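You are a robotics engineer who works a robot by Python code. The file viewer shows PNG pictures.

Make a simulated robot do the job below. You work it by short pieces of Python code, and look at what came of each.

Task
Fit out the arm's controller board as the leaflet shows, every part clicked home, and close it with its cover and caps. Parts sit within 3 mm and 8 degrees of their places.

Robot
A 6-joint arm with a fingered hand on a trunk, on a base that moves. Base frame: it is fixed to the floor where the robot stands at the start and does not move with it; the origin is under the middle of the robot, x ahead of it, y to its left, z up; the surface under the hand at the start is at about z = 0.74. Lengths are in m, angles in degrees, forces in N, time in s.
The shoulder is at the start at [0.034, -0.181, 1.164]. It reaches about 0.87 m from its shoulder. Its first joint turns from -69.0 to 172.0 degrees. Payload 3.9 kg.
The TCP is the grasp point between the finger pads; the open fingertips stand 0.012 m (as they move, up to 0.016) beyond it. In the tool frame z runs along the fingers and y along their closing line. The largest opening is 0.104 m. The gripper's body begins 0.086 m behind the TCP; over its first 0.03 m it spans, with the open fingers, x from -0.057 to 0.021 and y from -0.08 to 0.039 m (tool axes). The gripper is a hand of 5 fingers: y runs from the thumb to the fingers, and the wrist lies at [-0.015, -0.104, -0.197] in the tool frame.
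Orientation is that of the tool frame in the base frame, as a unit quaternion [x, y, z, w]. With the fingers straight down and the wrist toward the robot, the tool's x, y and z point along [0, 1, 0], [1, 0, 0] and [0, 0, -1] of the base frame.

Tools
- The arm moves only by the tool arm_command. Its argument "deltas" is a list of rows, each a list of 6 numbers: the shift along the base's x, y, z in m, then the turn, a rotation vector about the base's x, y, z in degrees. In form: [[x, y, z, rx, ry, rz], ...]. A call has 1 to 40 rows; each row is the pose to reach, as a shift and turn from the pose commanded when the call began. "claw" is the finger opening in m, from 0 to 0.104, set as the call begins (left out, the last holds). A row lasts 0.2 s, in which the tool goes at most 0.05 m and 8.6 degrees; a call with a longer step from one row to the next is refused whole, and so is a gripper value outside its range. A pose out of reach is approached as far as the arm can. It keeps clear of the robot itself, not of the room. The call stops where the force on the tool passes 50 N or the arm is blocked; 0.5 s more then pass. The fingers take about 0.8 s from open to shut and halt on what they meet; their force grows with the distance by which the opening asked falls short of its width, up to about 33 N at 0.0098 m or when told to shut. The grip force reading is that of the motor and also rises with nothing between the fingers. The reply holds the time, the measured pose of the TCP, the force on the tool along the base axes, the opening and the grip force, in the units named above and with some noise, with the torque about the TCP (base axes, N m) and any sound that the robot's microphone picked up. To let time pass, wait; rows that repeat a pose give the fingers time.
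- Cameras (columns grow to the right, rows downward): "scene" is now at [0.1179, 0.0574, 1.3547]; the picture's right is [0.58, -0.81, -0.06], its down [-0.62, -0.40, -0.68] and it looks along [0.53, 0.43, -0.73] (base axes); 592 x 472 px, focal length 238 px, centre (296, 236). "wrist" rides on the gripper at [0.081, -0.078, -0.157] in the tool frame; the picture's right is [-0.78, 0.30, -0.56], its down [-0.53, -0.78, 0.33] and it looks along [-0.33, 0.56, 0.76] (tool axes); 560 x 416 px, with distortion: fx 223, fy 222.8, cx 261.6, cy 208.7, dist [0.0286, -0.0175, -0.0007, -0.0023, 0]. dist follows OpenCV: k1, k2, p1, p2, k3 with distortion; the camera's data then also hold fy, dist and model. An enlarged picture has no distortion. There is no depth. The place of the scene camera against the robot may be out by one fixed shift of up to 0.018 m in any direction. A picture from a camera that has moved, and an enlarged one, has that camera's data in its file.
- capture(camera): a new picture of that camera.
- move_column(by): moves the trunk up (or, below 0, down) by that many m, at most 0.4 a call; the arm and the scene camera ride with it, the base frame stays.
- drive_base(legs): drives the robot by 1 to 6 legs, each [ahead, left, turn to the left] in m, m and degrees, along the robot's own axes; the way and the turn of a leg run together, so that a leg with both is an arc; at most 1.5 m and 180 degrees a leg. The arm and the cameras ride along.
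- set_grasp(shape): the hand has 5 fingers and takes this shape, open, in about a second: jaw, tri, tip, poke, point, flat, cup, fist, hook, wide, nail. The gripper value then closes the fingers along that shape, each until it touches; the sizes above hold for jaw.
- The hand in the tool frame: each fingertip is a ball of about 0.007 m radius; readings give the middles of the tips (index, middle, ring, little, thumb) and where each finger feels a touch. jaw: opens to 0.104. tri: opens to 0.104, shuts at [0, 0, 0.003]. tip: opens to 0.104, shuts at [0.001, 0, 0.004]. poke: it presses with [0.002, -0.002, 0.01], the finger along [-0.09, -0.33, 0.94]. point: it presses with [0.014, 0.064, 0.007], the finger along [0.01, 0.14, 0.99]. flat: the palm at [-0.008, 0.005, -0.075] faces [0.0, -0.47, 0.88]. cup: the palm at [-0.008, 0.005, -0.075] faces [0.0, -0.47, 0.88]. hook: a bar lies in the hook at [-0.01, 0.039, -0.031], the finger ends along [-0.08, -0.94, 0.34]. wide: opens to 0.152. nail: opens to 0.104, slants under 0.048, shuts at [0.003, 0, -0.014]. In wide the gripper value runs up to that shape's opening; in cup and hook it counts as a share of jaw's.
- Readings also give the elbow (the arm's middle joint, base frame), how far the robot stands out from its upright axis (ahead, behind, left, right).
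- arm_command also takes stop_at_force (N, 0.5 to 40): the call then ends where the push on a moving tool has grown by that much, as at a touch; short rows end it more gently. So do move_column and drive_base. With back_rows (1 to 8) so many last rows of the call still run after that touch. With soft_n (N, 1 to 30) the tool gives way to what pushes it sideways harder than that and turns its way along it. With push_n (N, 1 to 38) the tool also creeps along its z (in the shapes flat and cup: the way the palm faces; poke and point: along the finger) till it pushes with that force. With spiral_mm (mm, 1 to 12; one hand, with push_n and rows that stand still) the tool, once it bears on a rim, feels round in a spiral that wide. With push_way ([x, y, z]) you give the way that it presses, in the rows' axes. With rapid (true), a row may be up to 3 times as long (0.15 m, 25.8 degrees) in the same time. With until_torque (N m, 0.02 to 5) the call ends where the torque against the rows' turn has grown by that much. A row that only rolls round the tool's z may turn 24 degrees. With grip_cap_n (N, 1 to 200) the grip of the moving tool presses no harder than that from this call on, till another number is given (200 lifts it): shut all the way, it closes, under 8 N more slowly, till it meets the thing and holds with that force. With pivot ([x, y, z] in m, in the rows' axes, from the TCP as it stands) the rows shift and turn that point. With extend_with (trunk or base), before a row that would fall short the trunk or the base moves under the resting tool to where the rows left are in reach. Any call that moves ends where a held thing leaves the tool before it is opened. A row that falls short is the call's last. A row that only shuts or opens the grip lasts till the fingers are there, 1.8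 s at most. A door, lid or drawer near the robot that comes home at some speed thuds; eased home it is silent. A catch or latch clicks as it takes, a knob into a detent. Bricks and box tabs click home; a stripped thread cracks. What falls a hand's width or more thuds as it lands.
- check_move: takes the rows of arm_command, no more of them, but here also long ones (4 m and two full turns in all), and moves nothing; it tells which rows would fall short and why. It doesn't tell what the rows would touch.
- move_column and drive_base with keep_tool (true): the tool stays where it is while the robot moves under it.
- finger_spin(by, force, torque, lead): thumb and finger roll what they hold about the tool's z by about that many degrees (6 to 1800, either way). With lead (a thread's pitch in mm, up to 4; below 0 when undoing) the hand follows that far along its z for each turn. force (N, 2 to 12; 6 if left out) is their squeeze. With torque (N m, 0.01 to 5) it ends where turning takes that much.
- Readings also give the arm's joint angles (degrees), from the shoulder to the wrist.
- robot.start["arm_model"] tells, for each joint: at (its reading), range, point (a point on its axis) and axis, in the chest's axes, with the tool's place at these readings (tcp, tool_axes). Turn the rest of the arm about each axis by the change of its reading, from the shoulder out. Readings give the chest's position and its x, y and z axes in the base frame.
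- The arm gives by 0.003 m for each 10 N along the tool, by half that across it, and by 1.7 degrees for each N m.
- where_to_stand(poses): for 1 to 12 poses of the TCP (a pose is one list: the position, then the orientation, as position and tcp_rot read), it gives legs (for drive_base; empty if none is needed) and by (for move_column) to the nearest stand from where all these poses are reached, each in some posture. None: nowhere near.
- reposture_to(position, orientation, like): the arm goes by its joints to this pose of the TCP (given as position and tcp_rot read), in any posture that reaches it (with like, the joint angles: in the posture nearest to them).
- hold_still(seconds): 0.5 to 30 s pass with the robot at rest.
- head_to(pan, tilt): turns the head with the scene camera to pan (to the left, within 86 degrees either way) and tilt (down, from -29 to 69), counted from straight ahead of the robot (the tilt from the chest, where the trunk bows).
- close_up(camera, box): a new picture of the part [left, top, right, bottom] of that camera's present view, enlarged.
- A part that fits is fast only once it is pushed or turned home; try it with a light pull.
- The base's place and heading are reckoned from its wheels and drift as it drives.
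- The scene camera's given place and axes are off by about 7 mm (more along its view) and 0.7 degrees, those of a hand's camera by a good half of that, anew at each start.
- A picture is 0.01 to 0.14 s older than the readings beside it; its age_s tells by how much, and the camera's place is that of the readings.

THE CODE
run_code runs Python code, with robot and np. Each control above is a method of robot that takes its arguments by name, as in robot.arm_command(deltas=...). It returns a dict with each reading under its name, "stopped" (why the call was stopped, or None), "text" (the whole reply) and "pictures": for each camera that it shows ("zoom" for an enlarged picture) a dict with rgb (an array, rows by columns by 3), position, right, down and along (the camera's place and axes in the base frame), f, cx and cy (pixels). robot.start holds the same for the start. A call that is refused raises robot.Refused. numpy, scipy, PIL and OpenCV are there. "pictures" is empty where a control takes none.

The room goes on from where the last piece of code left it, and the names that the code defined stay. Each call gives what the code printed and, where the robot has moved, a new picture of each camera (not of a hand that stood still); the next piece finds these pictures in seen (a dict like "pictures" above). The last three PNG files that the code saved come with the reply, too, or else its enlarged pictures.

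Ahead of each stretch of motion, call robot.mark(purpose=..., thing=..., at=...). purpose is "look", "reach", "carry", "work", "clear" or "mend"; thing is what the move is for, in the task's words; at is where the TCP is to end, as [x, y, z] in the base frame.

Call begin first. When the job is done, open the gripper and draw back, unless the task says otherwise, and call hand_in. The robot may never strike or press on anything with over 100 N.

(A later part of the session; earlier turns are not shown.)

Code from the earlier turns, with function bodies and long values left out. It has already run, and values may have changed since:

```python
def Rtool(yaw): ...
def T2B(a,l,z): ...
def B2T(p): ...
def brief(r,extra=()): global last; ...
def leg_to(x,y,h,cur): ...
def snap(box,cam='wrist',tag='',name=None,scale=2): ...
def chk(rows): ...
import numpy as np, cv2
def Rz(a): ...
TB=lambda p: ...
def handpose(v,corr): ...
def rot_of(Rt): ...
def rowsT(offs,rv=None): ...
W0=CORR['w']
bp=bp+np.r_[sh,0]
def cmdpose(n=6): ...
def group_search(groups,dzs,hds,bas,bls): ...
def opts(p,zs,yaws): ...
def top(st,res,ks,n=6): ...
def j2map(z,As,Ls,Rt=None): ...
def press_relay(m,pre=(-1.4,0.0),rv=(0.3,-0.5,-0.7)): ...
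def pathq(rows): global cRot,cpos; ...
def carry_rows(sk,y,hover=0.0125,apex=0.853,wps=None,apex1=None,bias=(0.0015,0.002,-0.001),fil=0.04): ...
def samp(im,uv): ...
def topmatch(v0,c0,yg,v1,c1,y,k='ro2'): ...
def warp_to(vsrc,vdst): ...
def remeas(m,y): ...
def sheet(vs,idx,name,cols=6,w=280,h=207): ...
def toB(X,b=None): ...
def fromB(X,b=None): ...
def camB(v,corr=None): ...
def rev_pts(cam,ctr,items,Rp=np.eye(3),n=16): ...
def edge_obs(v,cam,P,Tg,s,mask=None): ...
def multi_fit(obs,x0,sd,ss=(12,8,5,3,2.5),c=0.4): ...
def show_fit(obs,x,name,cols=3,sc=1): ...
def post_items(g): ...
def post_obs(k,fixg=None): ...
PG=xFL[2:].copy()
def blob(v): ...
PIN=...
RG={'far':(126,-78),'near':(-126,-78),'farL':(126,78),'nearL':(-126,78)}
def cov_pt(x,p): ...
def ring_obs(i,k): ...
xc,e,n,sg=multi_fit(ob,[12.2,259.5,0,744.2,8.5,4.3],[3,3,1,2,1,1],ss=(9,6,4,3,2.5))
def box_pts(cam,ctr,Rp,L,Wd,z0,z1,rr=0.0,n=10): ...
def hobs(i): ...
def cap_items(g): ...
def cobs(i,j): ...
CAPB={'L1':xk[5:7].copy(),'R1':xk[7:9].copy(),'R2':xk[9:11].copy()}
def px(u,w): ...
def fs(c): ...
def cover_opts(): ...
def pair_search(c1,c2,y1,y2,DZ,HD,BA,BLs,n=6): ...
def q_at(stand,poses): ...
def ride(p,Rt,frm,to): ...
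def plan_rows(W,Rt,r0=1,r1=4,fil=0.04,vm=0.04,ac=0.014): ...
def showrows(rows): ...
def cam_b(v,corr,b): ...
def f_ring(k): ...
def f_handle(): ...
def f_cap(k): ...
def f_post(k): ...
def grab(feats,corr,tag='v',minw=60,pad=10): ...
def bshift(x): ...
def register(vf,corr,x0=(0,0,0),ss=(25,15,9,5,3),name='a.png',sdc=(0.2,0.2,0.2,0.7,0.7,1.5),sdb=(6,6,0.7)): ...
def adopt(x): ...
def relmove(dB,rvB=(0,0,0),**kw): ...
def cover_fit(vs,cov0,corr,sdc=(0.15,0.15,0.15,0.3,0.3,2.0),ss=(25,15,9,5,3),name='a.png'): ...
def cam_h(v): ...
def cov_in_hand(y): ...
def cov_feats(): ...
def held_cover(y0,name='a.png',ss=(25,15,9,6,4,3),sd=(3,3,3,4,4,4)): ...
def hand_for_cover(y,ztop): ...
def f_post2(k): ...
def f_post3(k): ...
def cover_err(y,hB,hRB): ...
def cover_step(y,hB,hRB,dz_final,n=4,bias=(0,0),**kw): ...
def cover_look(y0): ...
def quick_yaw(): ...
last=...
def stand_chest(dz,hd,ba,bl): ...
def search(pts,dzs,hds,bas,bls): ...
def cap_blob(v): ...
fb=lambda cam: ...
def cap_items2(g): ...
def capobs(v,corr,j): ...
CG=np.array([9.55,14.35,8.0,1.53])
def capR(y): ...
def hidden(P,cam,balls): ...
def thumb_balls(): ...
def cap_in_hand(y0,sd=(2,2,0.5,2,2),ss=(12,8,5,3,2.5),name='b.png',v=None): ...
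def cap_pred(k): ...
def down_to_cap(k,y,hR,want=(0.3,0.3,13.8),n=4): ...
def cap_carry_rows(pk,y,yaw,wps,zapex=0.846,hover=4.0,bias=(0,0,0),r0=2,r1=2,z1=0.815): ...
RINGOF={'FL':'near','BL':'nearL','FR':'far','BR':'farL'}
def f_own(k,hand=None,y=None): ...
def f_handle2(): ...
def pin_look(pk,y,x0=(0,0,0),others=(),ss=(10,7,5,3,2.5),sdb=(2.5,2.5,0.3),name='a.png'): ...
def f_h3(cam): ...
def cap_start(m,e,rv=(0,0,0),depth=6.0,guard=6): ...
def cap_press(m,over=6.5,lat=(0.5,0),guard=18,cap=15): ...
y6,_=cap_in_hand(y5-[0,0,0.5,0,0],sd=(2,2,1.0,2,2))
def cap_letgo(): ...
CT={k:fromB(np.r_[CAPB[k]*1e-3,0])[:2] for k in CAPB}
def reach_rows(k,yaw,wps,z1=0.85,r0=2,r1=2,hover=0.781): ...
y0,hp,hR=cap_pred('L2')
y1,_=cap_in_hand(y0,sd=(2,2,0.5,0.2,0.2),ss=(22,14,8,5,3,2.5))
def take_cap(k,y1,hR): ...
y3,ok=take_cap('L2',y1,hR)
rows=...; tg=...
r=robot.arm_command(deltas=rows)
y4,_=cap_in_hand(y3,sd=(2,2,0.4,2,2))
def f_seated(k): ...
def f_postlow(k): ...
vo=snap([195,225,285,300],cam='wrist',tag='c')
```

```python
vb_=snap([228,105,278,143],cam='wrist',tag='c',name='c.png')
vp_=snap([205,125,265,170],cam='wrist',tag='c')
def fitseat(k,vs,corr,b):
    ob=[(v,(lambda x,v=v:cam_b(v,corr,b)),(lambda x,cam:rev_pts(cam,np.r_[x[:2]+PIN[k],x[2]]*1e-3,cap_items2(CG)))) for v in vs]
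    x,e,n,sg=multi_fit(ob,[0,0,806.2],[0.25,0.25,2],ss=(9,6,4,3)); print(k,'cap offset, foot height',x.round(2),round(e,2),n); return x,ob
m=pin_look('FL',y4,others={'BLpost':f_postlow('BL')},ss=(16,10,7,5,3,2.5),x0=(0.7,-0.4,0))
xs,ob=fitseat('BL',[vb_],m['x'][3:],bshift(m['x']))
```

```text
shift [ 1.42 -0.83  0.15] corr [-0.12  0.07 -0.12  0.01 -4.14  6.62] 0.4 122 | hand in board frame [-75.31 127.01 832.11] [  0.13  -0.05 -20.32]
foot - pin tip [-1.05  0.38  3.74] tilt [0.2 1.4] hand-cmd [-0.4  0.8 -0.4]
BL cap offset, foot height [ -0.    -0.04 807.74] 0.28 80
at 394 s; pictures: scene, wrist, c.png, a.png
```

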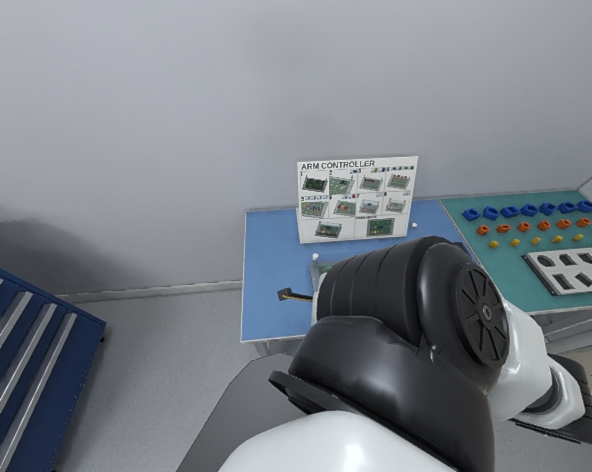

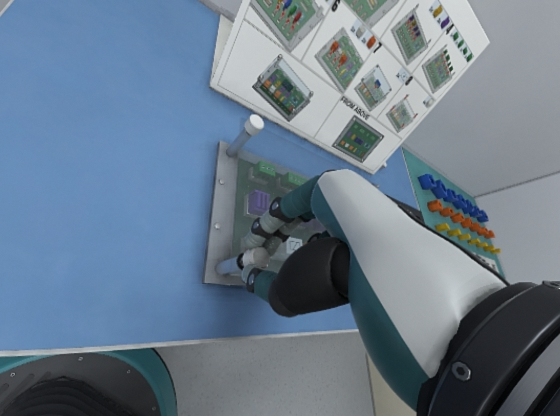

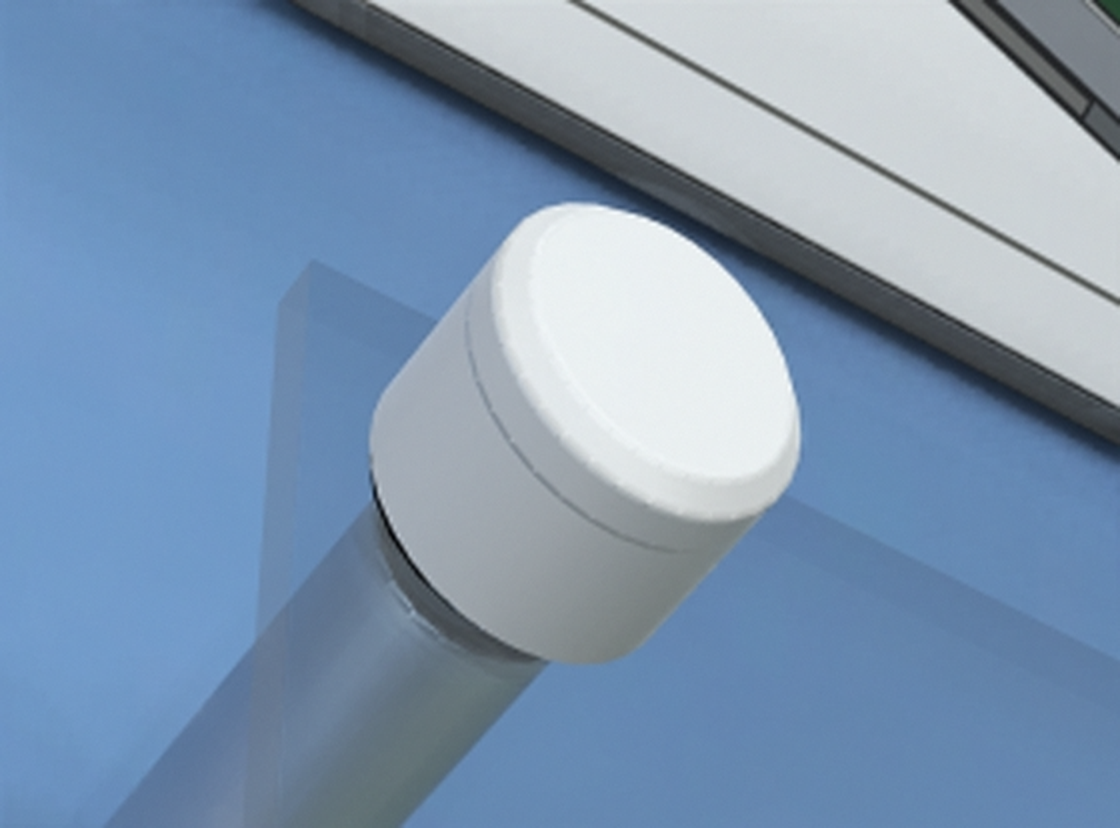

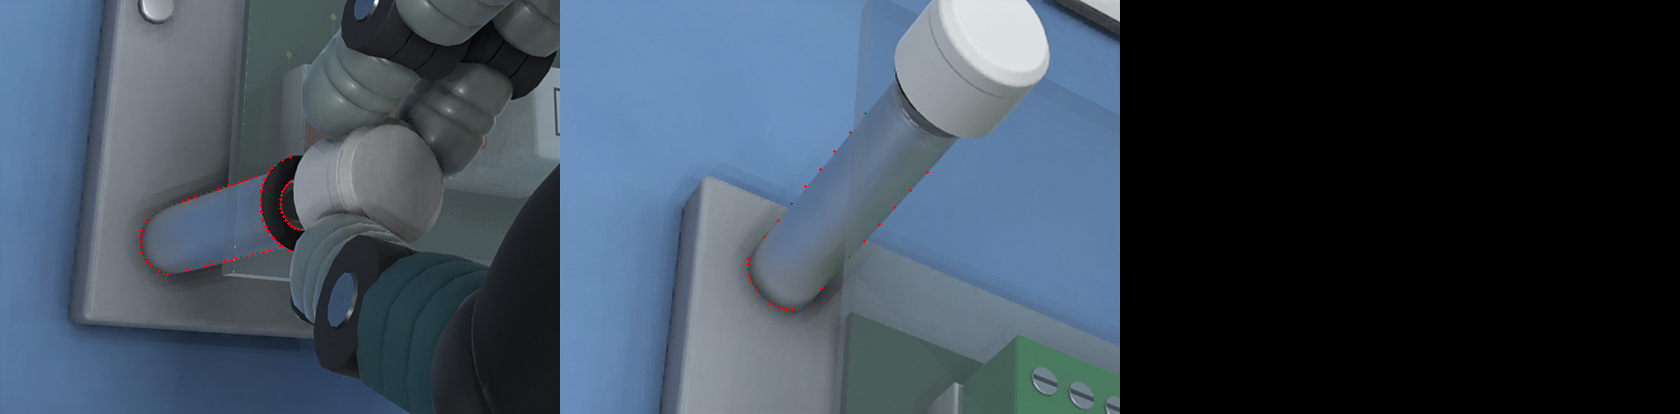

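```python
cap_start(m,[-0.75,0.0,3.1],rv=(0,-0.8,0),depth=5.5)
y5,_=cap_in_hand(y4,sd=(2,2,0.4,2,2))
m2=pin_look('FL',y5,x0=(1.0,-0.5,0),others={'BLpost':f_postlow('BL')})
```

```text
t 395.1 T [0.5315 0.3424 0.8242] rot [  0.5  -0.6 -20.2] F [1.9, -0.9, -0.4] gap 0.0107 gf 8.3 q [-53.4, 14.8, 0.0, 126.9, -30.4, -73.3, 97.6] stop None
    touch : [[0.0057, 0.0051, 0.0043], [-0.0059, 0.0075, 0.0044], None, None, [-0.0021, -0.0103, 0.0025]]
    joints allow a turn about the tool's z of : [50.0, -30.0]
F table [ 1.6 -1.4 -0.4] [[0.0087, 0.0092, 0.0042], [-0.0096, 0.0118, 0.0031], [-0.0251, -0.0032, -0.0657], [-0.037, -0.0046, -0.0701], [-0.0012, -0.0153, 0.0028]]
cap foot in tool [-1.66 -0.97 13.17  0.7  -1.64] 0.34 53 [0.22 0.25 0.37 0.86 0.56]
shift [ 1.39 -1.19  0.28] corr [-0.19 -0.08 -0.05  0.15 -4.27  5.61] 0.33 101 | hand in board frame [-74.98 127.54 824.12] [  0.51  -0.7  -20.48]
foot - pin tip [-0.54  0.42 -4.22] tilt [-0.9  0.4] hand-cmd [-0.8  1.   0.1]
at 395 s; pictures: scene, wrist, b.png, a.png
```

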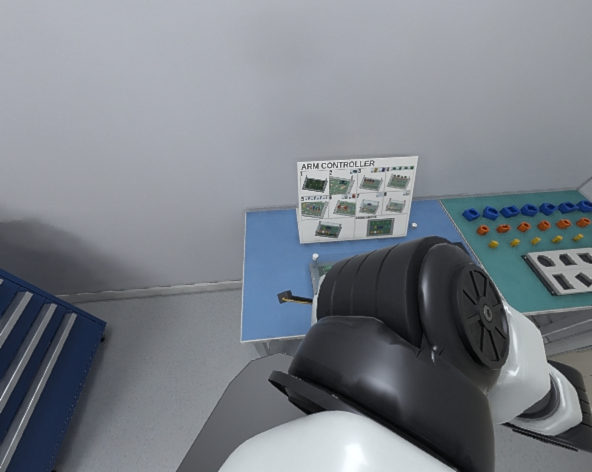

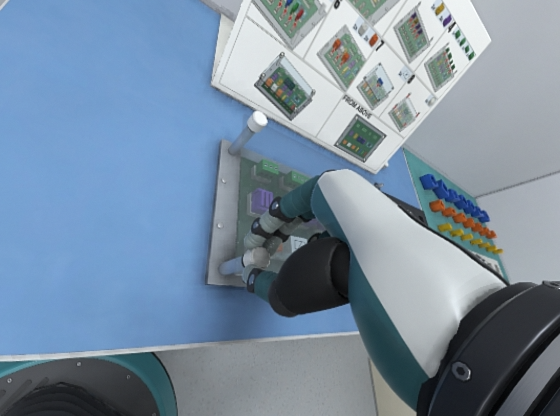

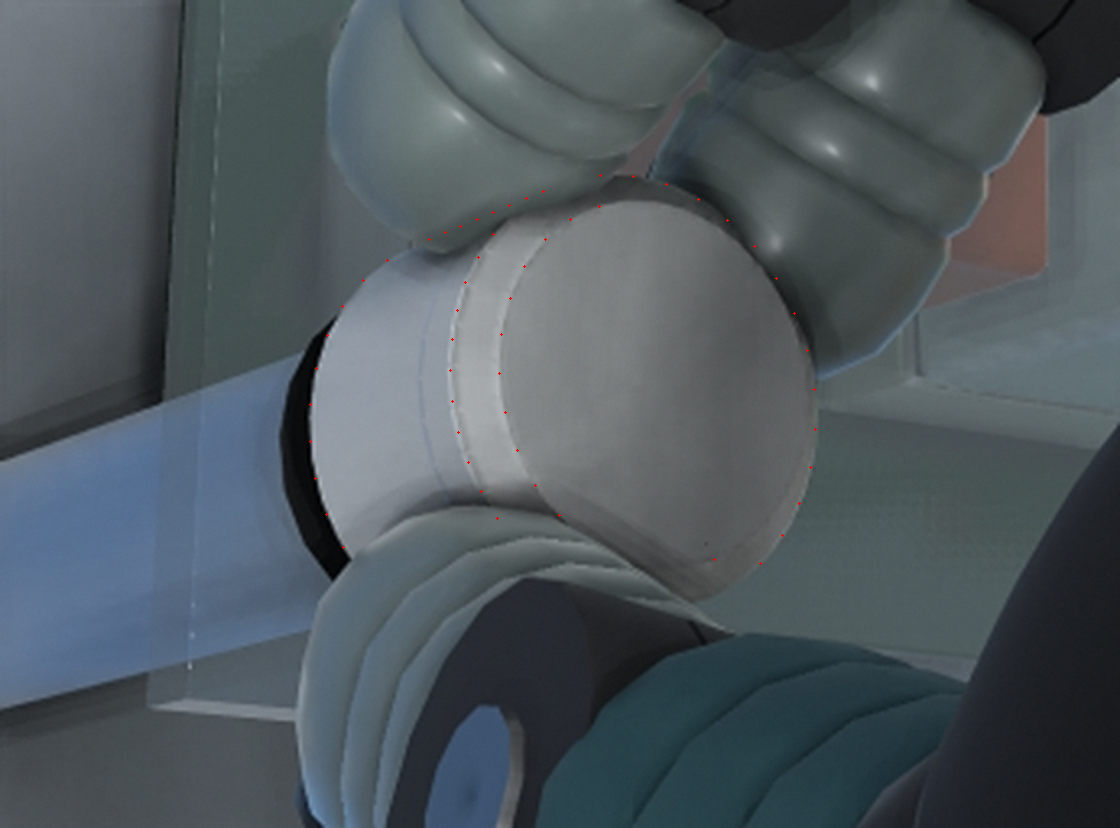

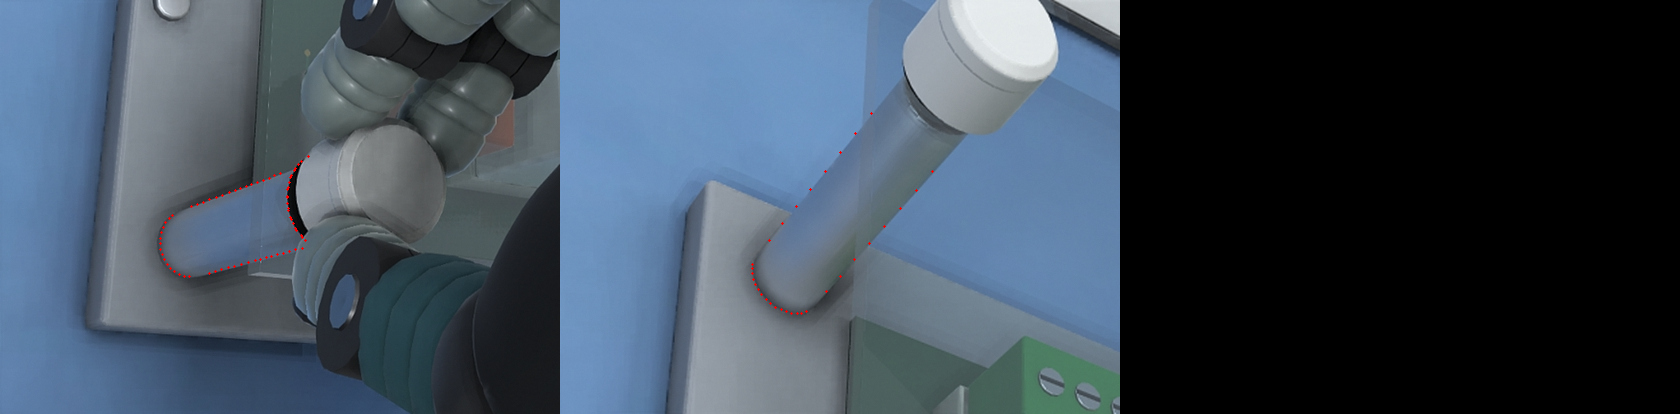

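```python
m2['e'][2]=-5.2
r=cap_press(m2,lat=(0.8,-0.7))
y6,_=cap_in_hand(y5-[0,0,0.5,0,0],sd=(2,2,1.0,2,2))
m3=pin_look('FL',y6,x0=(1.0,-0.7,0),others={'BLpost':f_postlow('BL')})
```

```text
t 397.1 T [0.5322 0.3406 0.8186] rot [  0.4  -0.6 -20.2] F [-3.2, 0.6, 1.8] gap 0.0107 gf 15.0 q [-53.3, 15.0, 0.0, 126.1, -30.1, -72.6, 98.1] stop None
    touch : [[0.0044, 0.0062, 0.0039], [-0.0066, 0.0073, 0.003], None, None, [-0.0007, -0.0101, 0.0028]]
    joints allow a turn about the tool's z of : [50.0, -30.0]
    heard : snap
F table [-2.9  1.5  1.8] [[0.0075, 0.0096, 0.0044], [-0.0094, 0.0103, 0.004], [-0.0251, -0.0032, -0.0657], [-0.037, -0.0046, -0.0701], [0.0006, -0.0157, 0.0035]]
cap foot in tool [-1.75 -0.96 12.5   0.83 -0.4 ] 0.38 55 [0.35 0.37 0.66 0.82 0.54]
shift [0.36 0.31 0.13] corr [-0.23 -0.04 -0.19  0.2  -4.27  6.47] 0.11 74 | hand in board frame [-74.22 126.47 819.37] [  0.47  -0.61 -20.23]
foot - pin tip [ 0.18 -0.77 -8.3 ] tilt [0.3 0.2] hand-cmd [-0.8  1.1  0.4]
at 397 s; pictures: scene, wrist, b.png, a.png
```

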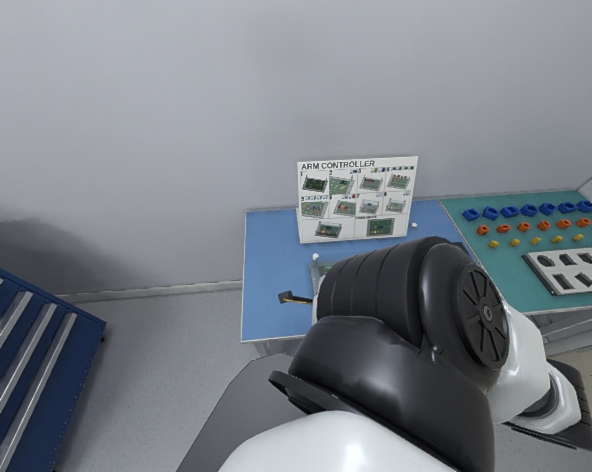

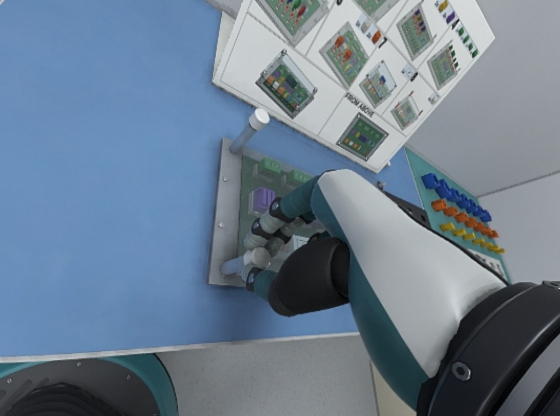

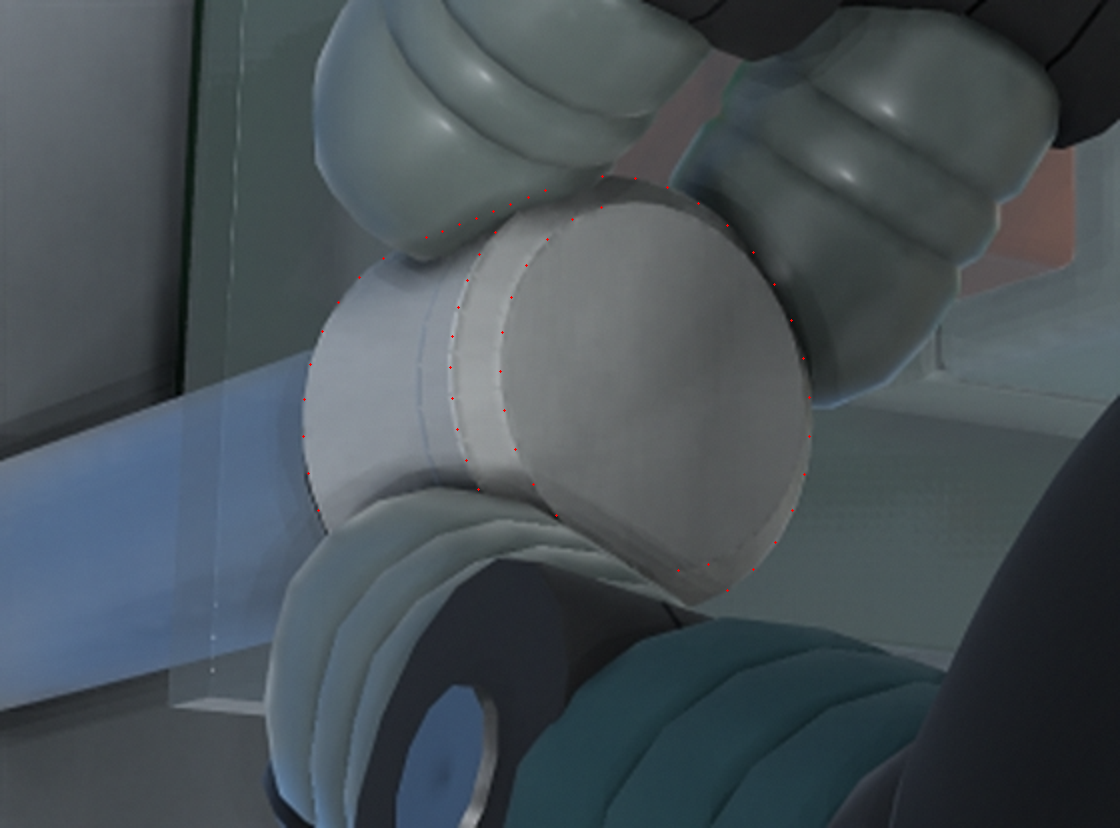

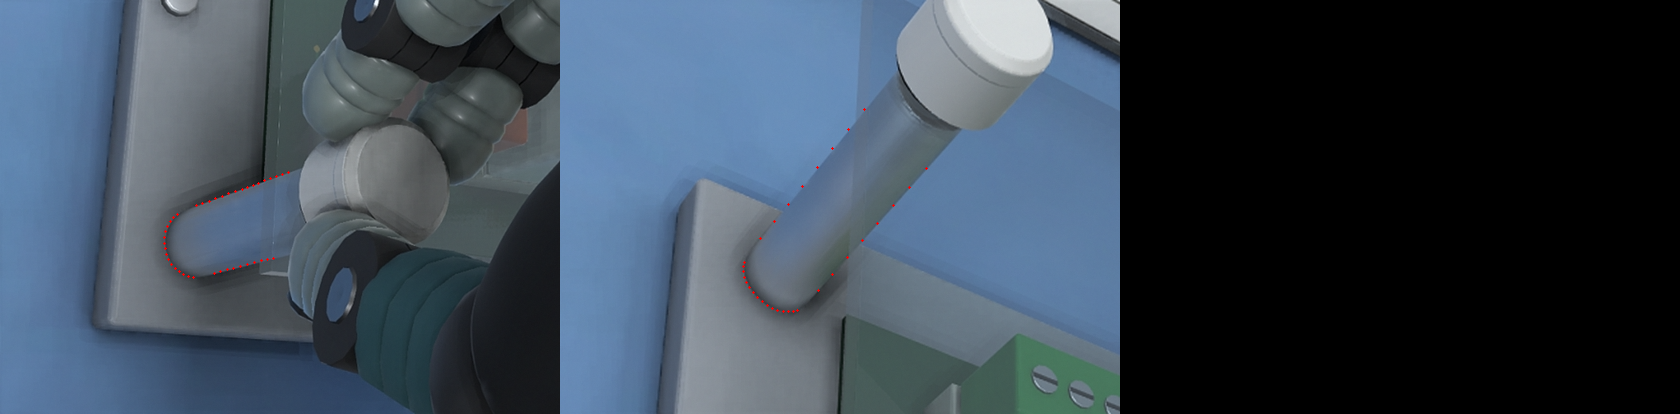

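```python
cap_letgo(); cap_in_hand(y6,sd=(2,2,1.0,2,2),name='c.png')
CT={k:fromB(np.r_[CAPB[k]*1e-3,0])[:2] for k in CAPB}; PT_={k:fromB(np.r_[PIN[k]*1e-3,0])[:2] for k in PIN}
g={'R1':opts(CT['R1'],[0.754,0.84],[-10,0,10,20]),'R2':opts(CT['R2'],[0.754,0.82],[20,30]),'FR':opts(PT_['FR'],[0.82,0.845],[40,60,75,90,105]),'BR':opts(PT_['BR'],[0.82,0.845],[20,40,60,80])}
stR,resR=group_search(g,[0.15],[68,72.9,78],[0.15,0.165],np.arange(-0.12,0.06,0.015)); top(stR,resR,['R1','R2','FR','BR'],8)
for s_ in ((0.15,72.9,0.163,-0.02),(0.15,72.9,0.163,-0.04)):
    print(s_); q_at(s_,[((*CT['R1'],0.754),Rtool(0)),((*CT['R1'],0.82),Rtool(0)),((0.76,-0.08,0.845),Rtool(10)),((0.72,0.0,0.845),Rtool(30)),((*PT_['BR'],0.845),Rtool(50)),((*PT_['BR'],0.82),Rtool(50)),((*CT['R2'],0.754),Rtool(20)),((*CT['R2'],0.82),Rtool(20)),((0.78,-0.11,0.84),Rtool(25)),((0.66,-0.02,0.845),Rtool(55)),((*PT_['FR'],0.845),Rtool(90)),((*PT_['FR'],0.82),Rtool(90))])
```

```text
t 398.5 T [0.5327 0.3393 0.8191] rot [  0.5  -0.6 -20.2] F [-0.2, -0.1, -0.2] gap 0.0325 gf 0.1 q [-53.2, 14.9, 0.0, 125.9, -30.3, -72.6, 98.1] stop None
    mean force : [-0.71, 0.26, 0.75]
    joints allow a turn about the tool's z of : [50.0, -30.0]
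[[0.0086, 0.0226, 0.0036], [-0.0091, 0.0228, 0.0038], [-0.025, -0.0079, -0.0569], [-0.0353, -0.0083, -0.062], [0.0004, -0.0235, 0.0031]]
cap foot in tool [-1.45 -1.62 11.71  0.59 -0.7 ] 0.3 77 [0.29 0.24 0.53 0.5  0.52]
['R1', 'R2', 'FR', 'BR']
   [ 0.15 78.    0.16 -0.06] {'R1': (17, -10), 'R2': (18, 20), 'FR': (19, 105), 'BR': (30, 60)}
   [ 0.15 78.    0.16 -0.08] {'R1': (20, -10), 'R2': (17, 20), 'FR': (20, 105), 'BR': (27, 60)}
   [ 0.15 78.    0.16 -0.09] {'R1': (22, -10), 'R2': (16, 20), 'FR': (17, 105), 'BR': (29, 80)}
   [ 0.15 72.9   0.16  0.  ] {'R1': (16, -10), 'R2': (15, 20), 'FR': (16, 105), 'BR': (26, 60)}
   [ 0.15 78.    0.16 -0.04] {'R1': (15, -10), 'R2': (17, 20), 'FR': (18, 105), 'BR': (27, 60)}
   [ 0.15 72.9   0.16 -0.02] {'R1': (18, -10), 'R2': (15, 20), 'FR': (17, 105), 'BR': (29, 60)}
   [ 0.15 78.    0.16 -0.1 ] {'R1': (24, -10), 'R2': (15, 20), 'FR': (15, 105), 'BR': (30, 80)}
   [ 0.15 72.9   0.16 -0.03] {'R1': (20, -10), 'R2': (14, 20), 'FR': (19, 105), 'BR': (28, 60)}
(0.15, 72.9, 0.163, -0.02)
   [ 0.838 -0.092  0.754] 0 [-11.  40.  73.   6. -44.  66.] 28 elbow [ 0.48 -0.25  1.06] wrist [ 0.73 -0.11  0.95]
   [ 0.838 -0.092  0.82 ] 0 [-20.  51.  88.  13. -51.  74.] 20 elbow [ 0.51 -0.3   1.11] wrist [ 0.73 -0.11  1.02]
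   [ 0.76  -0.08   0.845] 10 [-44.  65. 106.   6. -47.  95.] 10 elbow [ 0.52 -0.35  1.2 ] wrist [ 0.66 -0.11  1.04]
   [0.72  0.    0.845] 30 [-29.  48. 111.  11. -51.  56.] 22 elbow [ 0.48 -0.32  1.11] wrist [ 0.64 -0.07  1.04]
   [0.685 0.088 0.845] 50 [-14.  32. 111.  19. -58.  20.] 29 elbow [ 0.44 -0.25  1.04] wrist [ 0.63 -0.    1.04]
   [0.685 0.088 0.82 ] 50 [-13.  29. 106.  18. -55.  17.] 26 elbow [ 0.43 -0.24  1.03] wrist [ 0.63 -0.    1.02]
   [ 0.927 -0.09   0.754] 20 [ 15.  42.  40.  42. -30.   4.] 14 elbow [ 0.55 -0.17  1.09] wrist [ 0.83 -0.14  0.95]
   [ 0.927 -0.09   0.82 ] 20 [  1.  50.  62.  40. -38.  22.] 21 elbow [ 0.55 -0.23  1.11] wrist [ 0.83 -0.14  1.02]
   [ 0.78 -0.11  0.84] 25 [-56.  76.  95.  -4. -22. 105.] -99 elbow [ 0.56 -0.34  1.25] wrist [ 0.69 -0.16  1.03]
   [ 0.66  -0.02   0.845] 55 [-52.  68. 114.   1. -25.  68.] 9 elbow [ 0.52 -0.36  1.21] wrist [ 0.61 -0.11  1.04]
   [0.529 0.089 0.845] 90 [-25.  26. 128.  36. -64. -20.] 16 elbow [ 0.38 -0.28  1.03] wrist [ 0.54 -0.02  1.04]
   [0.529 0.089 0.82 ] 90 [-25.  23. 123.  35. -62. -24.] 20 elbow [ 0.37 -0.27  1.03] wrist [ 0.54 -0.02  1.02]
(0.15, 72.9, 0.163, -0.04)
   [ 0.838 -0.092  0.754] 0 [ -8.  38.  72.   5. -46.  65.] 30 elbow [ 0.48 -0.26  1.05] wrist [ 0.73 -0.11  0.95]
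   [ 0.838 -0.092  0.82 ] 0 [-15.  48.  87.  12. -54.  71.] 23 elbow [ 0.5  -0.3   1.09] wrist [ 0.73 -0.11  1.02]
   [ 0.76  -0.08   0.845] 10 [-35.  57. 106.   8. -53.  83.] 16 elbow [ 0.5  -0.36  1.15] wrist [ 0.66 -0.11  1.04]
   [0.72  0.    0.845] 30 [-23.  43. 110.  11. -55.  50.] 26 elbow [ 0.46 -0.32  1.08] wrist [ 0.64 -0.07  1.04]
   [0.685 0.088 0.845] 50 [-10.  28. 109.  18. -61.  17.] 25 elbow [ 0.43 -0.24  1.02] wrist [ 0.63 -0.    1.04]
   [0.685 0.088 0.82 ] 50 [ -9.  26. 105.  16. -57.  15.] 23 elbow [ 0.42 -0.24  1.02] wrist [ 0.63 -0.    1.02]
   [ 0.927 -0.09   0.754] 20 [ 17.  40.  40.  38. -31.   6.] 14 elbow [ 0.55 -0.17  1.08] wrist [ 0.83 -0.14  0.95]
   [ 0.927 -0.09   0.82 ] 20 [  5.  48.  62.  36. -40.  22.] 22 elbow [ 0.55 -0.24  1.1 ] wrist [ 0.83 -0.14  1.02]
   [ 0.78 -0.11  0.84] 25 [-53.  76.  97.  -2. -25. 103.] 3 elbow [ 0.56 -0.36  1.24] wrist [ 0.69 -0.17  1.04]
   [ 0.66  -0.02   0.845] 55 [-42.  58. 117.  16. -34.  45.] 16 elbow [ 0.49 -0.38  1.16] wrist [ 0.61 -0.11  1.04]
   [0.529 0.089 0.845] 90 [-21.  21. 126.  34. -69. -23.] 18 elbow [ 0.37 -0.27  1.02] wrist [ 0.54 -0.02  1.04]
   [0.529 0.089 0.82 ] 90 [-21.  18. 122.  33. -66. -26.] 15 elbow [ 0.36 -0.27  1.01] wrist [ 0.54 -0.02  1.02]
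at 399 s; pictures: scene, wrist, c.png
```

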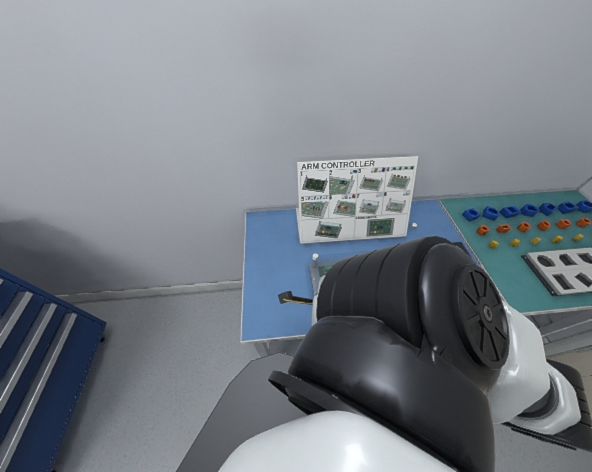

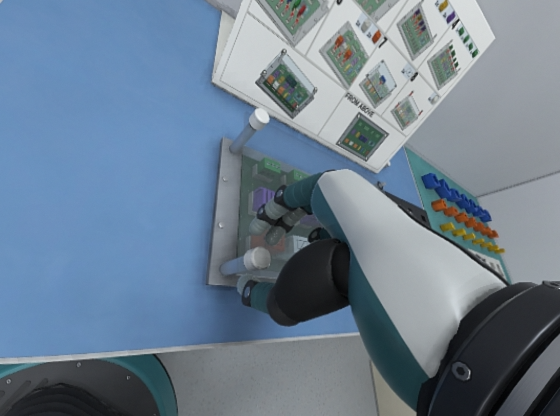

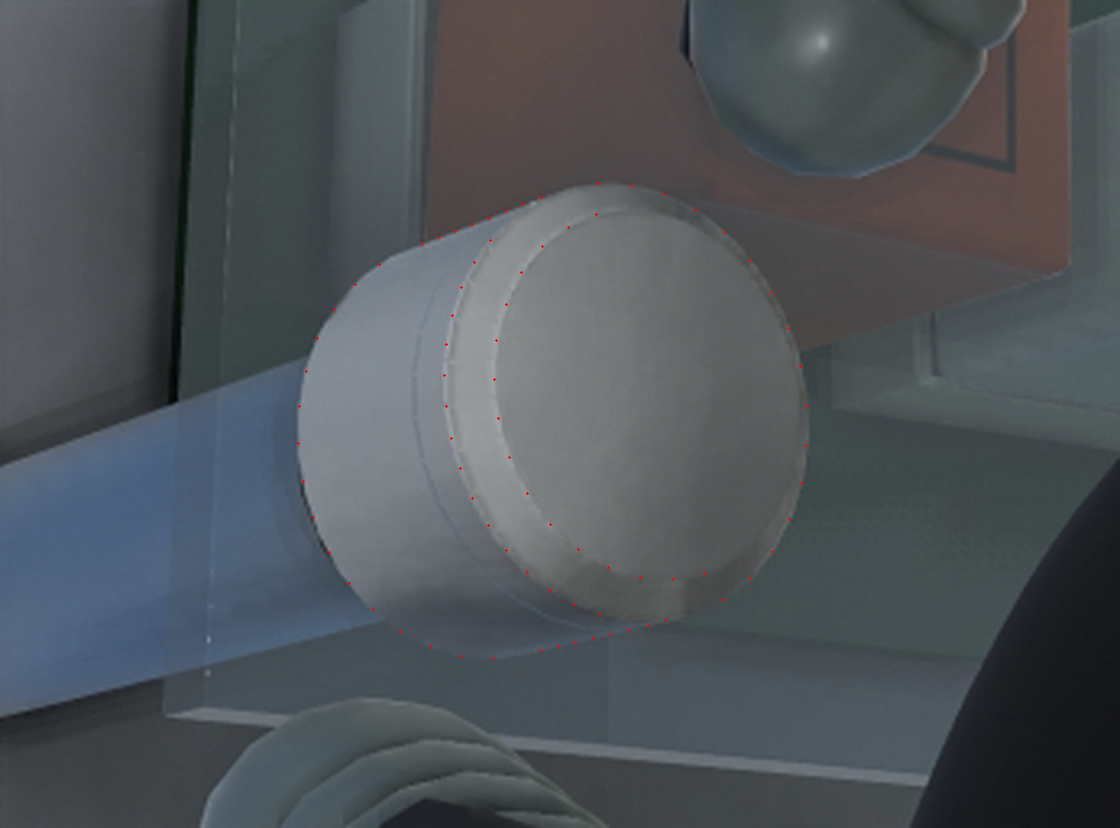

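```python
g={'R1':opts(CT['R1'],[0.754,0.80],[-10,0,10,20]),'R2':opts(CT['R2'],[0.754,0.79],[20,25]),'t1':opts((0.85,-0.10),[0.80],[20]),'t2':opts((0.765,-0.095),[0.815],[10,20]),'t3':opts((0.71,0.0),[0.845],[25,40]),'t4':opts((0.63,0.01),[0.84],[45,60,75]),
   'FR':opts(PT_['FR'],[0.82,0.845],[60,75,90,105]),'BR':opts(PT_['BR'],[0.82,0.845],[20,40,60,80])}
stR,resR=group_search(g,[0.15],[73,78,83,88,94],[0.15,0.165],np.arange(-0.28,0.0,0.02)); top(stR,resR,list(g),8)
```

```text
['R1', 'R2', 't1', 't2', 't3', 't4', 'FR', 'BR']
   [ 0.15 83.    0.16 -0.12] {'R1': (24, -10), 'R2': (18, 20), 't1': (18, 20), 't2': (18, 10), 't3': (28, 25), 't4': (25, 60), 'FR': (19, 105), 'BR': (27, 60)}
   [ 0.15 88.    0.16 -0.18] {'R1': (25, -10), 'R2': (17, 20), 't1': (19, 20), 't2': (21, 10), 't3': (30, 25), 't4': (27, 60), 'FR': (18, 105), 'BR': (29, 80)}
   [ 0.15 78.    0.16 -0.08] {'R1': (25, -10), 'R2': (17, 20), 't1': (19, 20), 't2': (19, 10), 't3': (28, 25), 't4': (24, 60), 'FR': (19, 105), 'BR': (28, 80)}
   [ 0.15 88.    0.16 -0.16] {'R1': (23, -10), 'R2': (19, 20), 't1': (17, 20), 't2': (18, 10), 't3': (27, 25), 't4': (26, 60), 'FR': (20, 105), 'BR': (29, 60)}
   [ 0.15 94.    0.16 -0.22] {'R1': (23, -10), 'R2': (17, 25), 't1': (17, 20), 't2': (19, 10), 't3': (28, 25), 't4': (29, 45), 'FR': (21, 105), 'BR': (30, 60)}
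   [ 0.15 83.    0.16 -0.14] {'R1': (26, -10), 'R2': (17, 20), 't1': (20, 20), 't2': (22, 10), 't3': (31, 25), 't4': (26, 60), 'FR': (16, 105), 'BR': (30, 80)}
   [ 0.15 78.    0.16 -0.1 ] {'R1': (27, -10), 'R2': (16, 20), 't1': (21, 20), 't2': (22, 10), 't3': (31, 25), 't4': (25, 60), 'FR': (15, 105), 'BR': (31, 80)}
   [ 0.15 78.    0.16 -0.06] {'R1': (23, -10), 'R2': (18, 20), 't1': (17, 20), 't2': (15, 10), 't3': (25, 25), 't4': (23, 45), 'FR': (19, 105), 'BR': (30, 60)}
at 399 s; pictures: none, as the robot has not moved
```

```python
cur_=np.array(last['robot x, y, heading']); D_=np.r_[T2B(0.162,-0.105,0)[:2],80.0]
P0,R0_=ride([0.715,-0.06,0.856],Rtool(-5),D_,cur_); print(P0,rot_of(R0_),leg_to(*D_,cur_))
c_=cmdpose()[0]
rows=plan_rows([np.r_[c_[:2],0.852],P0],R0_,r0=2,r1=0,fil=0.012,vm=0.038,ac=0.012); showrows(rows)
lg=leg_to(*D_,cur_)
for u in np.linspace(0,1,7):
    th=np.radians(lg[2]*u); V_=np.array([[np.sin(th),-(1-np.cos(th))],[1-np.cos(th),np.sin(th)]])/max(th,1e-9) if u>0 else np.eye(2)
    xy=cur_[:2]+Rz(cur_[2])[:2,:2]@(V_@np.array(lg[:2])*u); s_=np.r_[xy,cur_[2]+lg[2]*u]
    print(B2T([*xy,0]).round(3),ride(P0,R0_,cur_,s_)[0].round(3))
```

```text
[0.7183 0.4351 0.856 ] [  0.    0.  -12.1] [-0.486864555613217, -0.28502755191695045, 7.099999999999994]
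[0.532  0.3405 0.8249] [  0.5  -0.6 -20.2]
[0.5321 0.3405 0.842 ] [  0.5  -0.6 -20.2]
[0.5518 0.3505 0.8524] [  0.5  -0.6 -20.2]
[0.582  0.3659 0.8531] [  0.4  -0.6 -19.4]
[0.6122 0.3812 0.8537] [  0.3  -0.5 -18.2]
[0.6424 0.3965 0.8544] [  0.3  -0.4 -16.9]
[0.6726 0.4119 0.855 ] [  0.2  -0.3 -15.4]
[0.6974 0.4244 0.8555] [  0.1  -0.2 -14.1]
[0.7126 0.4322 0.8559] [  0.   -0.1 -12.9]
[0.7183 0.4351 0.856 ] [  0.    0.  -12.1]
q min [-55.  15. 113. -30. -84.  88.] max [-25.  40. 132.  -1. -73. 100.] step [5. 6. 4. 5. 4. 3.] margin [12. 11. 12. 14. 17. 20. 24. 27. 28. 28.]
every row is in reach
[0.164 0.459 0.   ] [0.718 0.435 0.856]
[0.159 0.365 0.   ] [0.714 0.353 0.856]
[0.156 0.271 0.   ] [0.71  0.27  0.856]
[0.154 0.177 0.   ] [0.709 0.188 0.856]
[0.155 0.083 0.   ] [0.709 0.105 0.856]
[ 0.157 -0.011  0.   ] [0.711 0.022 0.856]
[ 0.162 -0.105  0.   ] [ 0.715 -0.06   0.856]
at 399 s; pictures: scene, wrist
```

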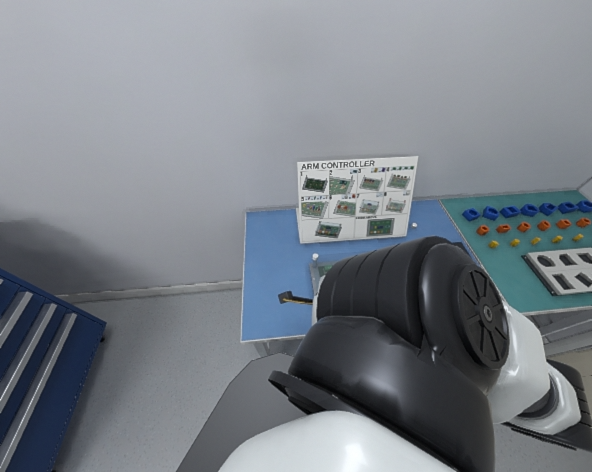

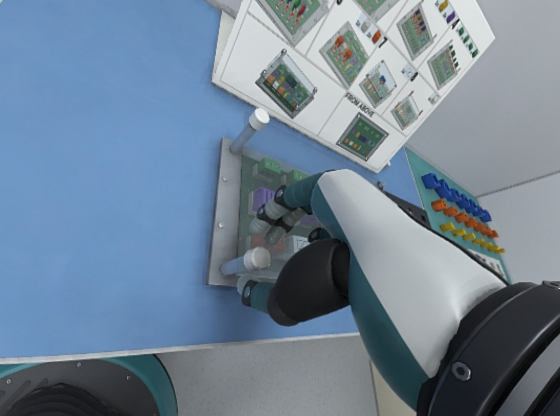

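```python
robot.mark(purpose='reach',thing='the third cap',at=[float(x) for x in TB([*CT['R1'],0.754])])
rows2=rows[:2]+[[float(x) for x in np.r_[TB([0.004,0.002,0.8515-c_[2]]),0,0,0]]]+rows[2:]
r=robot.arm_command(deltas=rows2); brief(r)
cur_=np.array(last['robot x, y, heading'])
r=robot.drive_base(legs=[leg_to(*D_,cur_)]); brief(r,extra=('robot x, y, heading',)); print(D_)
b_=np.array(r['robot x, y, heading']); print(B2T([b_[0],b_[1],0])); cpos=np.array(r['chest position']); cRot=np.array(r['chest axes']).T
```

```text
t 401.1 T [0.7196 0.4352 0.8552] rot [ -0.2   0.1 -12.2] F [0.7, 0.5, 0.1] gap 0.0325 gf 0.1 q [-25.7, 41.1, 0.0, 114.2, -1.0, -80.9, 89.2] stop None
    joints allow a turn about the tool's z of : [50.0, -30.0]
t 405.3 T [ 0.7185 -0.0523  0.8567] rot [-0.1 -0.1 -5.2] F [0.3, 0.0, -0.4] gap 0.0325 gf 0.1 q [-25.5, 40.8, 0.0, 114.2, -1.2, -81.1, 89.1] stop None
    robot x, y, heading : [0.1868, -0.0411, 80.2]
[ 0.1856 -0.053  80.    ]
[ 0.1666 -0.0939  0.    ]
at 405 s; pictures: scene, wrist
```

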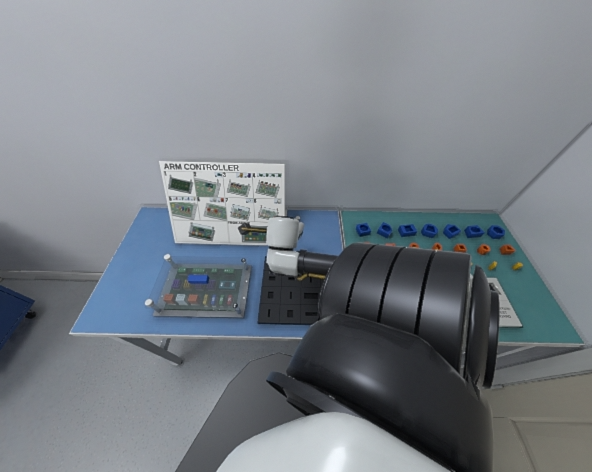

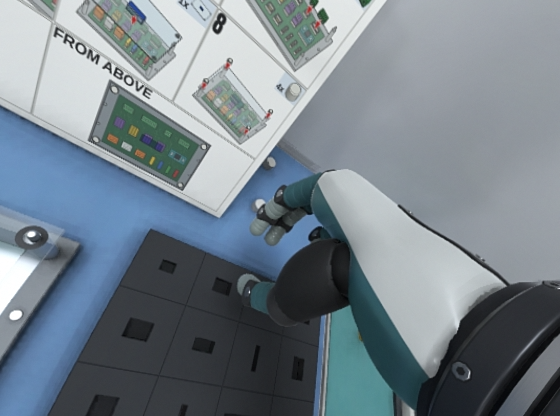

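```python
vr=snap([2,212,66,260],cam='wrist',tag='c'); vq=snap([240,140,300,185],cam='wrist',tag='c'); vq1=snap([230,183,290,228],cam='wrist',tag='c')
def f_ringpin(k):
    rp,rn,zs,zt,rf=PG
    def f(cam):
        a=rev_pts(cam,np.r_[PIN[k]*1e-3,0],[('circ',rf,zt,'all')]); b=rev_pts(cam,cov_pt(xc,RG[RINGOF[k]]),[('circ',xc[4],xc[3],'all')])
        return np.r_[a[0],b[0]],np.r_[a[1],b[1]]
    return f
vfD=[(vr,f_ringpin('BR')),(vq,f_cap('R2')),(vq1,f_cap('R1'))]
show_fit([(v,(lambda x,v=v:cam_b(v,W0,bp)),(lambda x,cam,f=f:f(cam))) for v,f in vfD],None,'a.png')
zsb=snap([135,240,265,335],cam='scene',name='b.png',tag='chk')
```

```text
at 405 s; pictures: a.png, b.png
```

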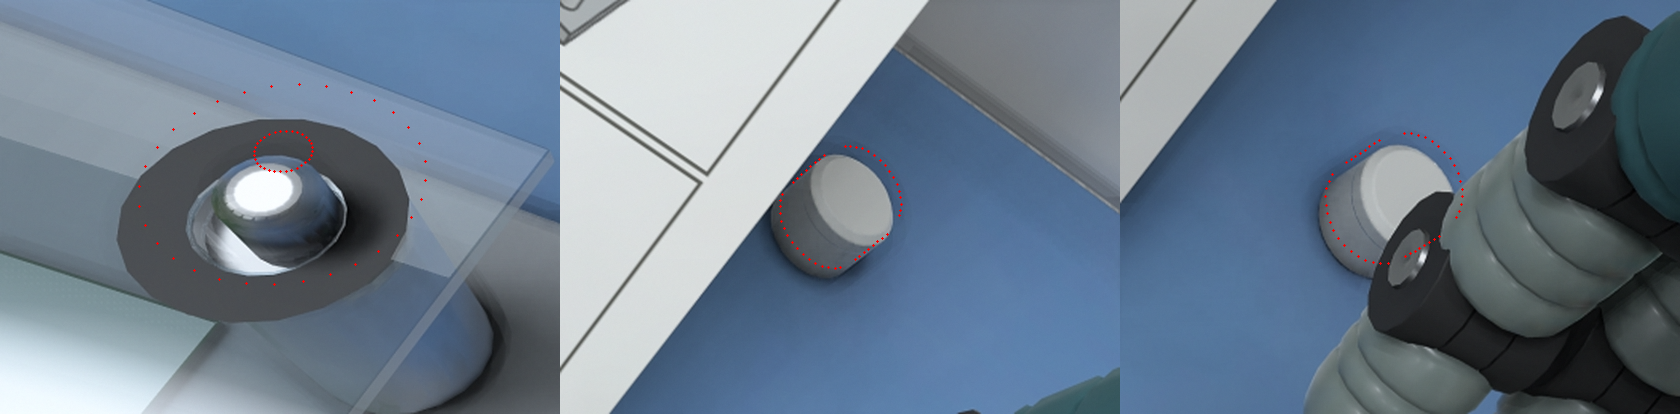

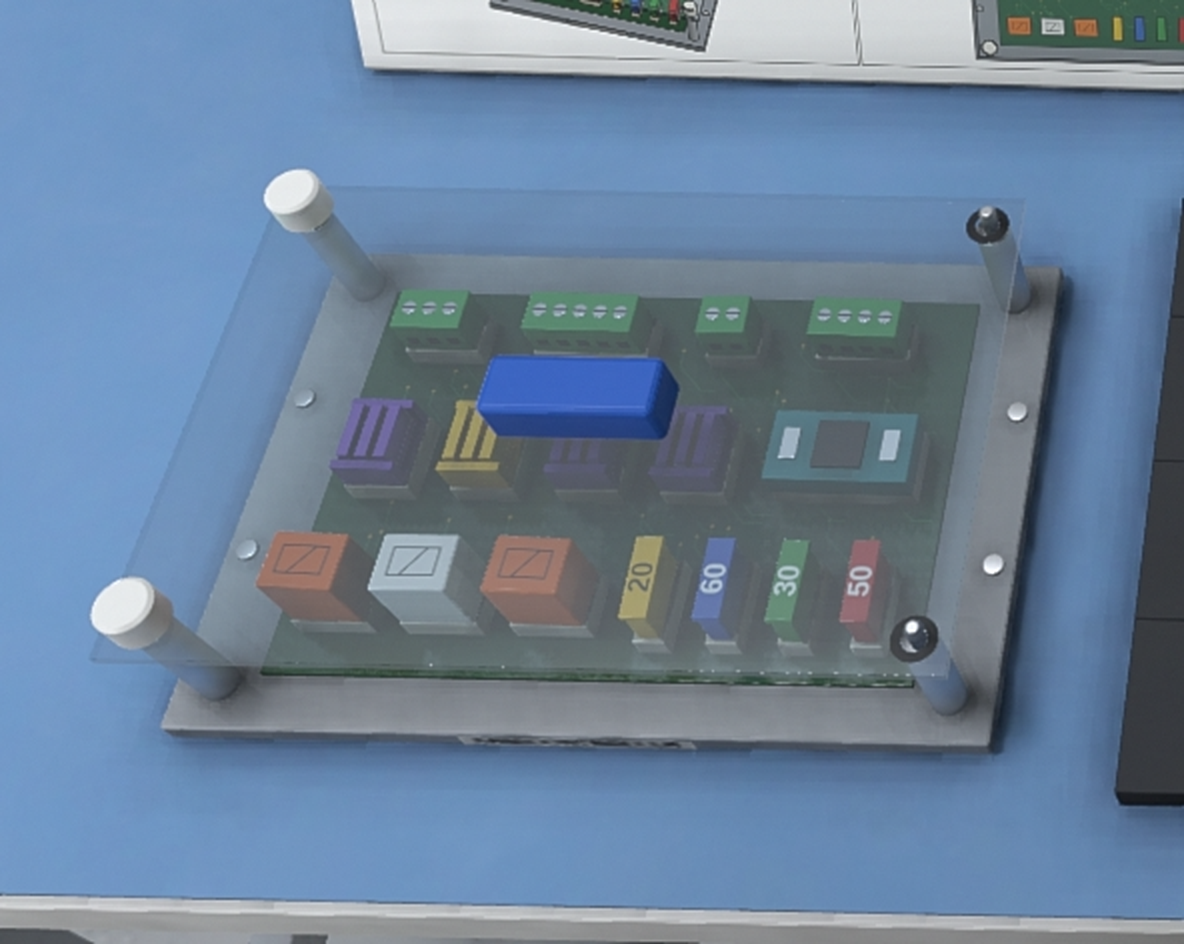

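```python
x,hB,hRB=register(vfD[:2],W0,x0=(-2.7,0.3,0),ss=(14,9,6,4,3),sdb=(4,4,0.4)); adopt(x); cD=x[3:]
CT={k:fromB(np.r_[CAPB[k]*1e-3,0])[:2] for k in CAPB}; PT_={k:fromB(np.r_[PIN[k]*1e-3,0])[:2] for k in PIN}; print(CT,PT_)
vw=snap([140,0,420,230],cam='wrist',tag='c',name='b.png')
c_=cmdpose()[0]; tg=np.r_[CT['R1'],0.781]
rows=plan_rows([tg+[-0.03,-0.004,0.045],tg],Rtool(0),r0=0,r1=2,fil=0.04,vm=0.036,ac=0.012); showrows(rows)
```

```text
shift [-3.37 -0.85  0.2 ] corr [-0.24  0.04 -0.23  0.23 -4.35  5.41] 0.36 110 | hand in board frame [ 115.37 -267.15  856.56] [-0.07 -0.19 -5.29]
{'L1': array([0.8611, 0.478 ]), 'R1': array([ 0.8358, -0.0922]), 'R2': array([ 0.9246, -0.0896]), 'L2': array([0.9121, 0.5013])} {'FL': array([0.526 , 0.3398]), 'BL': array([0.682 , 0.3399]), 'BR': array([0.6822, 0.0879]), 'FR': array([0.5261, 0.0877])}
[ 0.7237 -0.0545  0.8545] [ 0.  -0.1 -5.2]
[ 0.737  -0.0613  0.8499] [ 0.  -0.1 -4.4]
[ 0.7586 -0.0722  0.8424] [ 0.  -0.1 -3.2]
[ 0.7834 -0.0844  0.833 ] [ 0. -0. -2.]
[ 0.8067 -0.0921  0.8173] [ 0.  -0.  -0.8]
[ 0.8238 -0.0937  0.7987] [ 0.  0. -0.]
[ 0.8326 -0.0927  0.7859] [ 0.  0. -0.]
[ 0.8358 -0.0922  0.781 ] [ 0.  0. -0.]
q min [-28.  41.  81.  -1. -80.  77.] max [-16.  51. 113.   8. -52.  91.] step [5. 4. 7. 3. 6. 5.] margin [27. 25. 22. 20. 21. 23. 25. 26.]
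every row is in reach
at 405 s; pictures: scene, wrist, a.png, b.png
```

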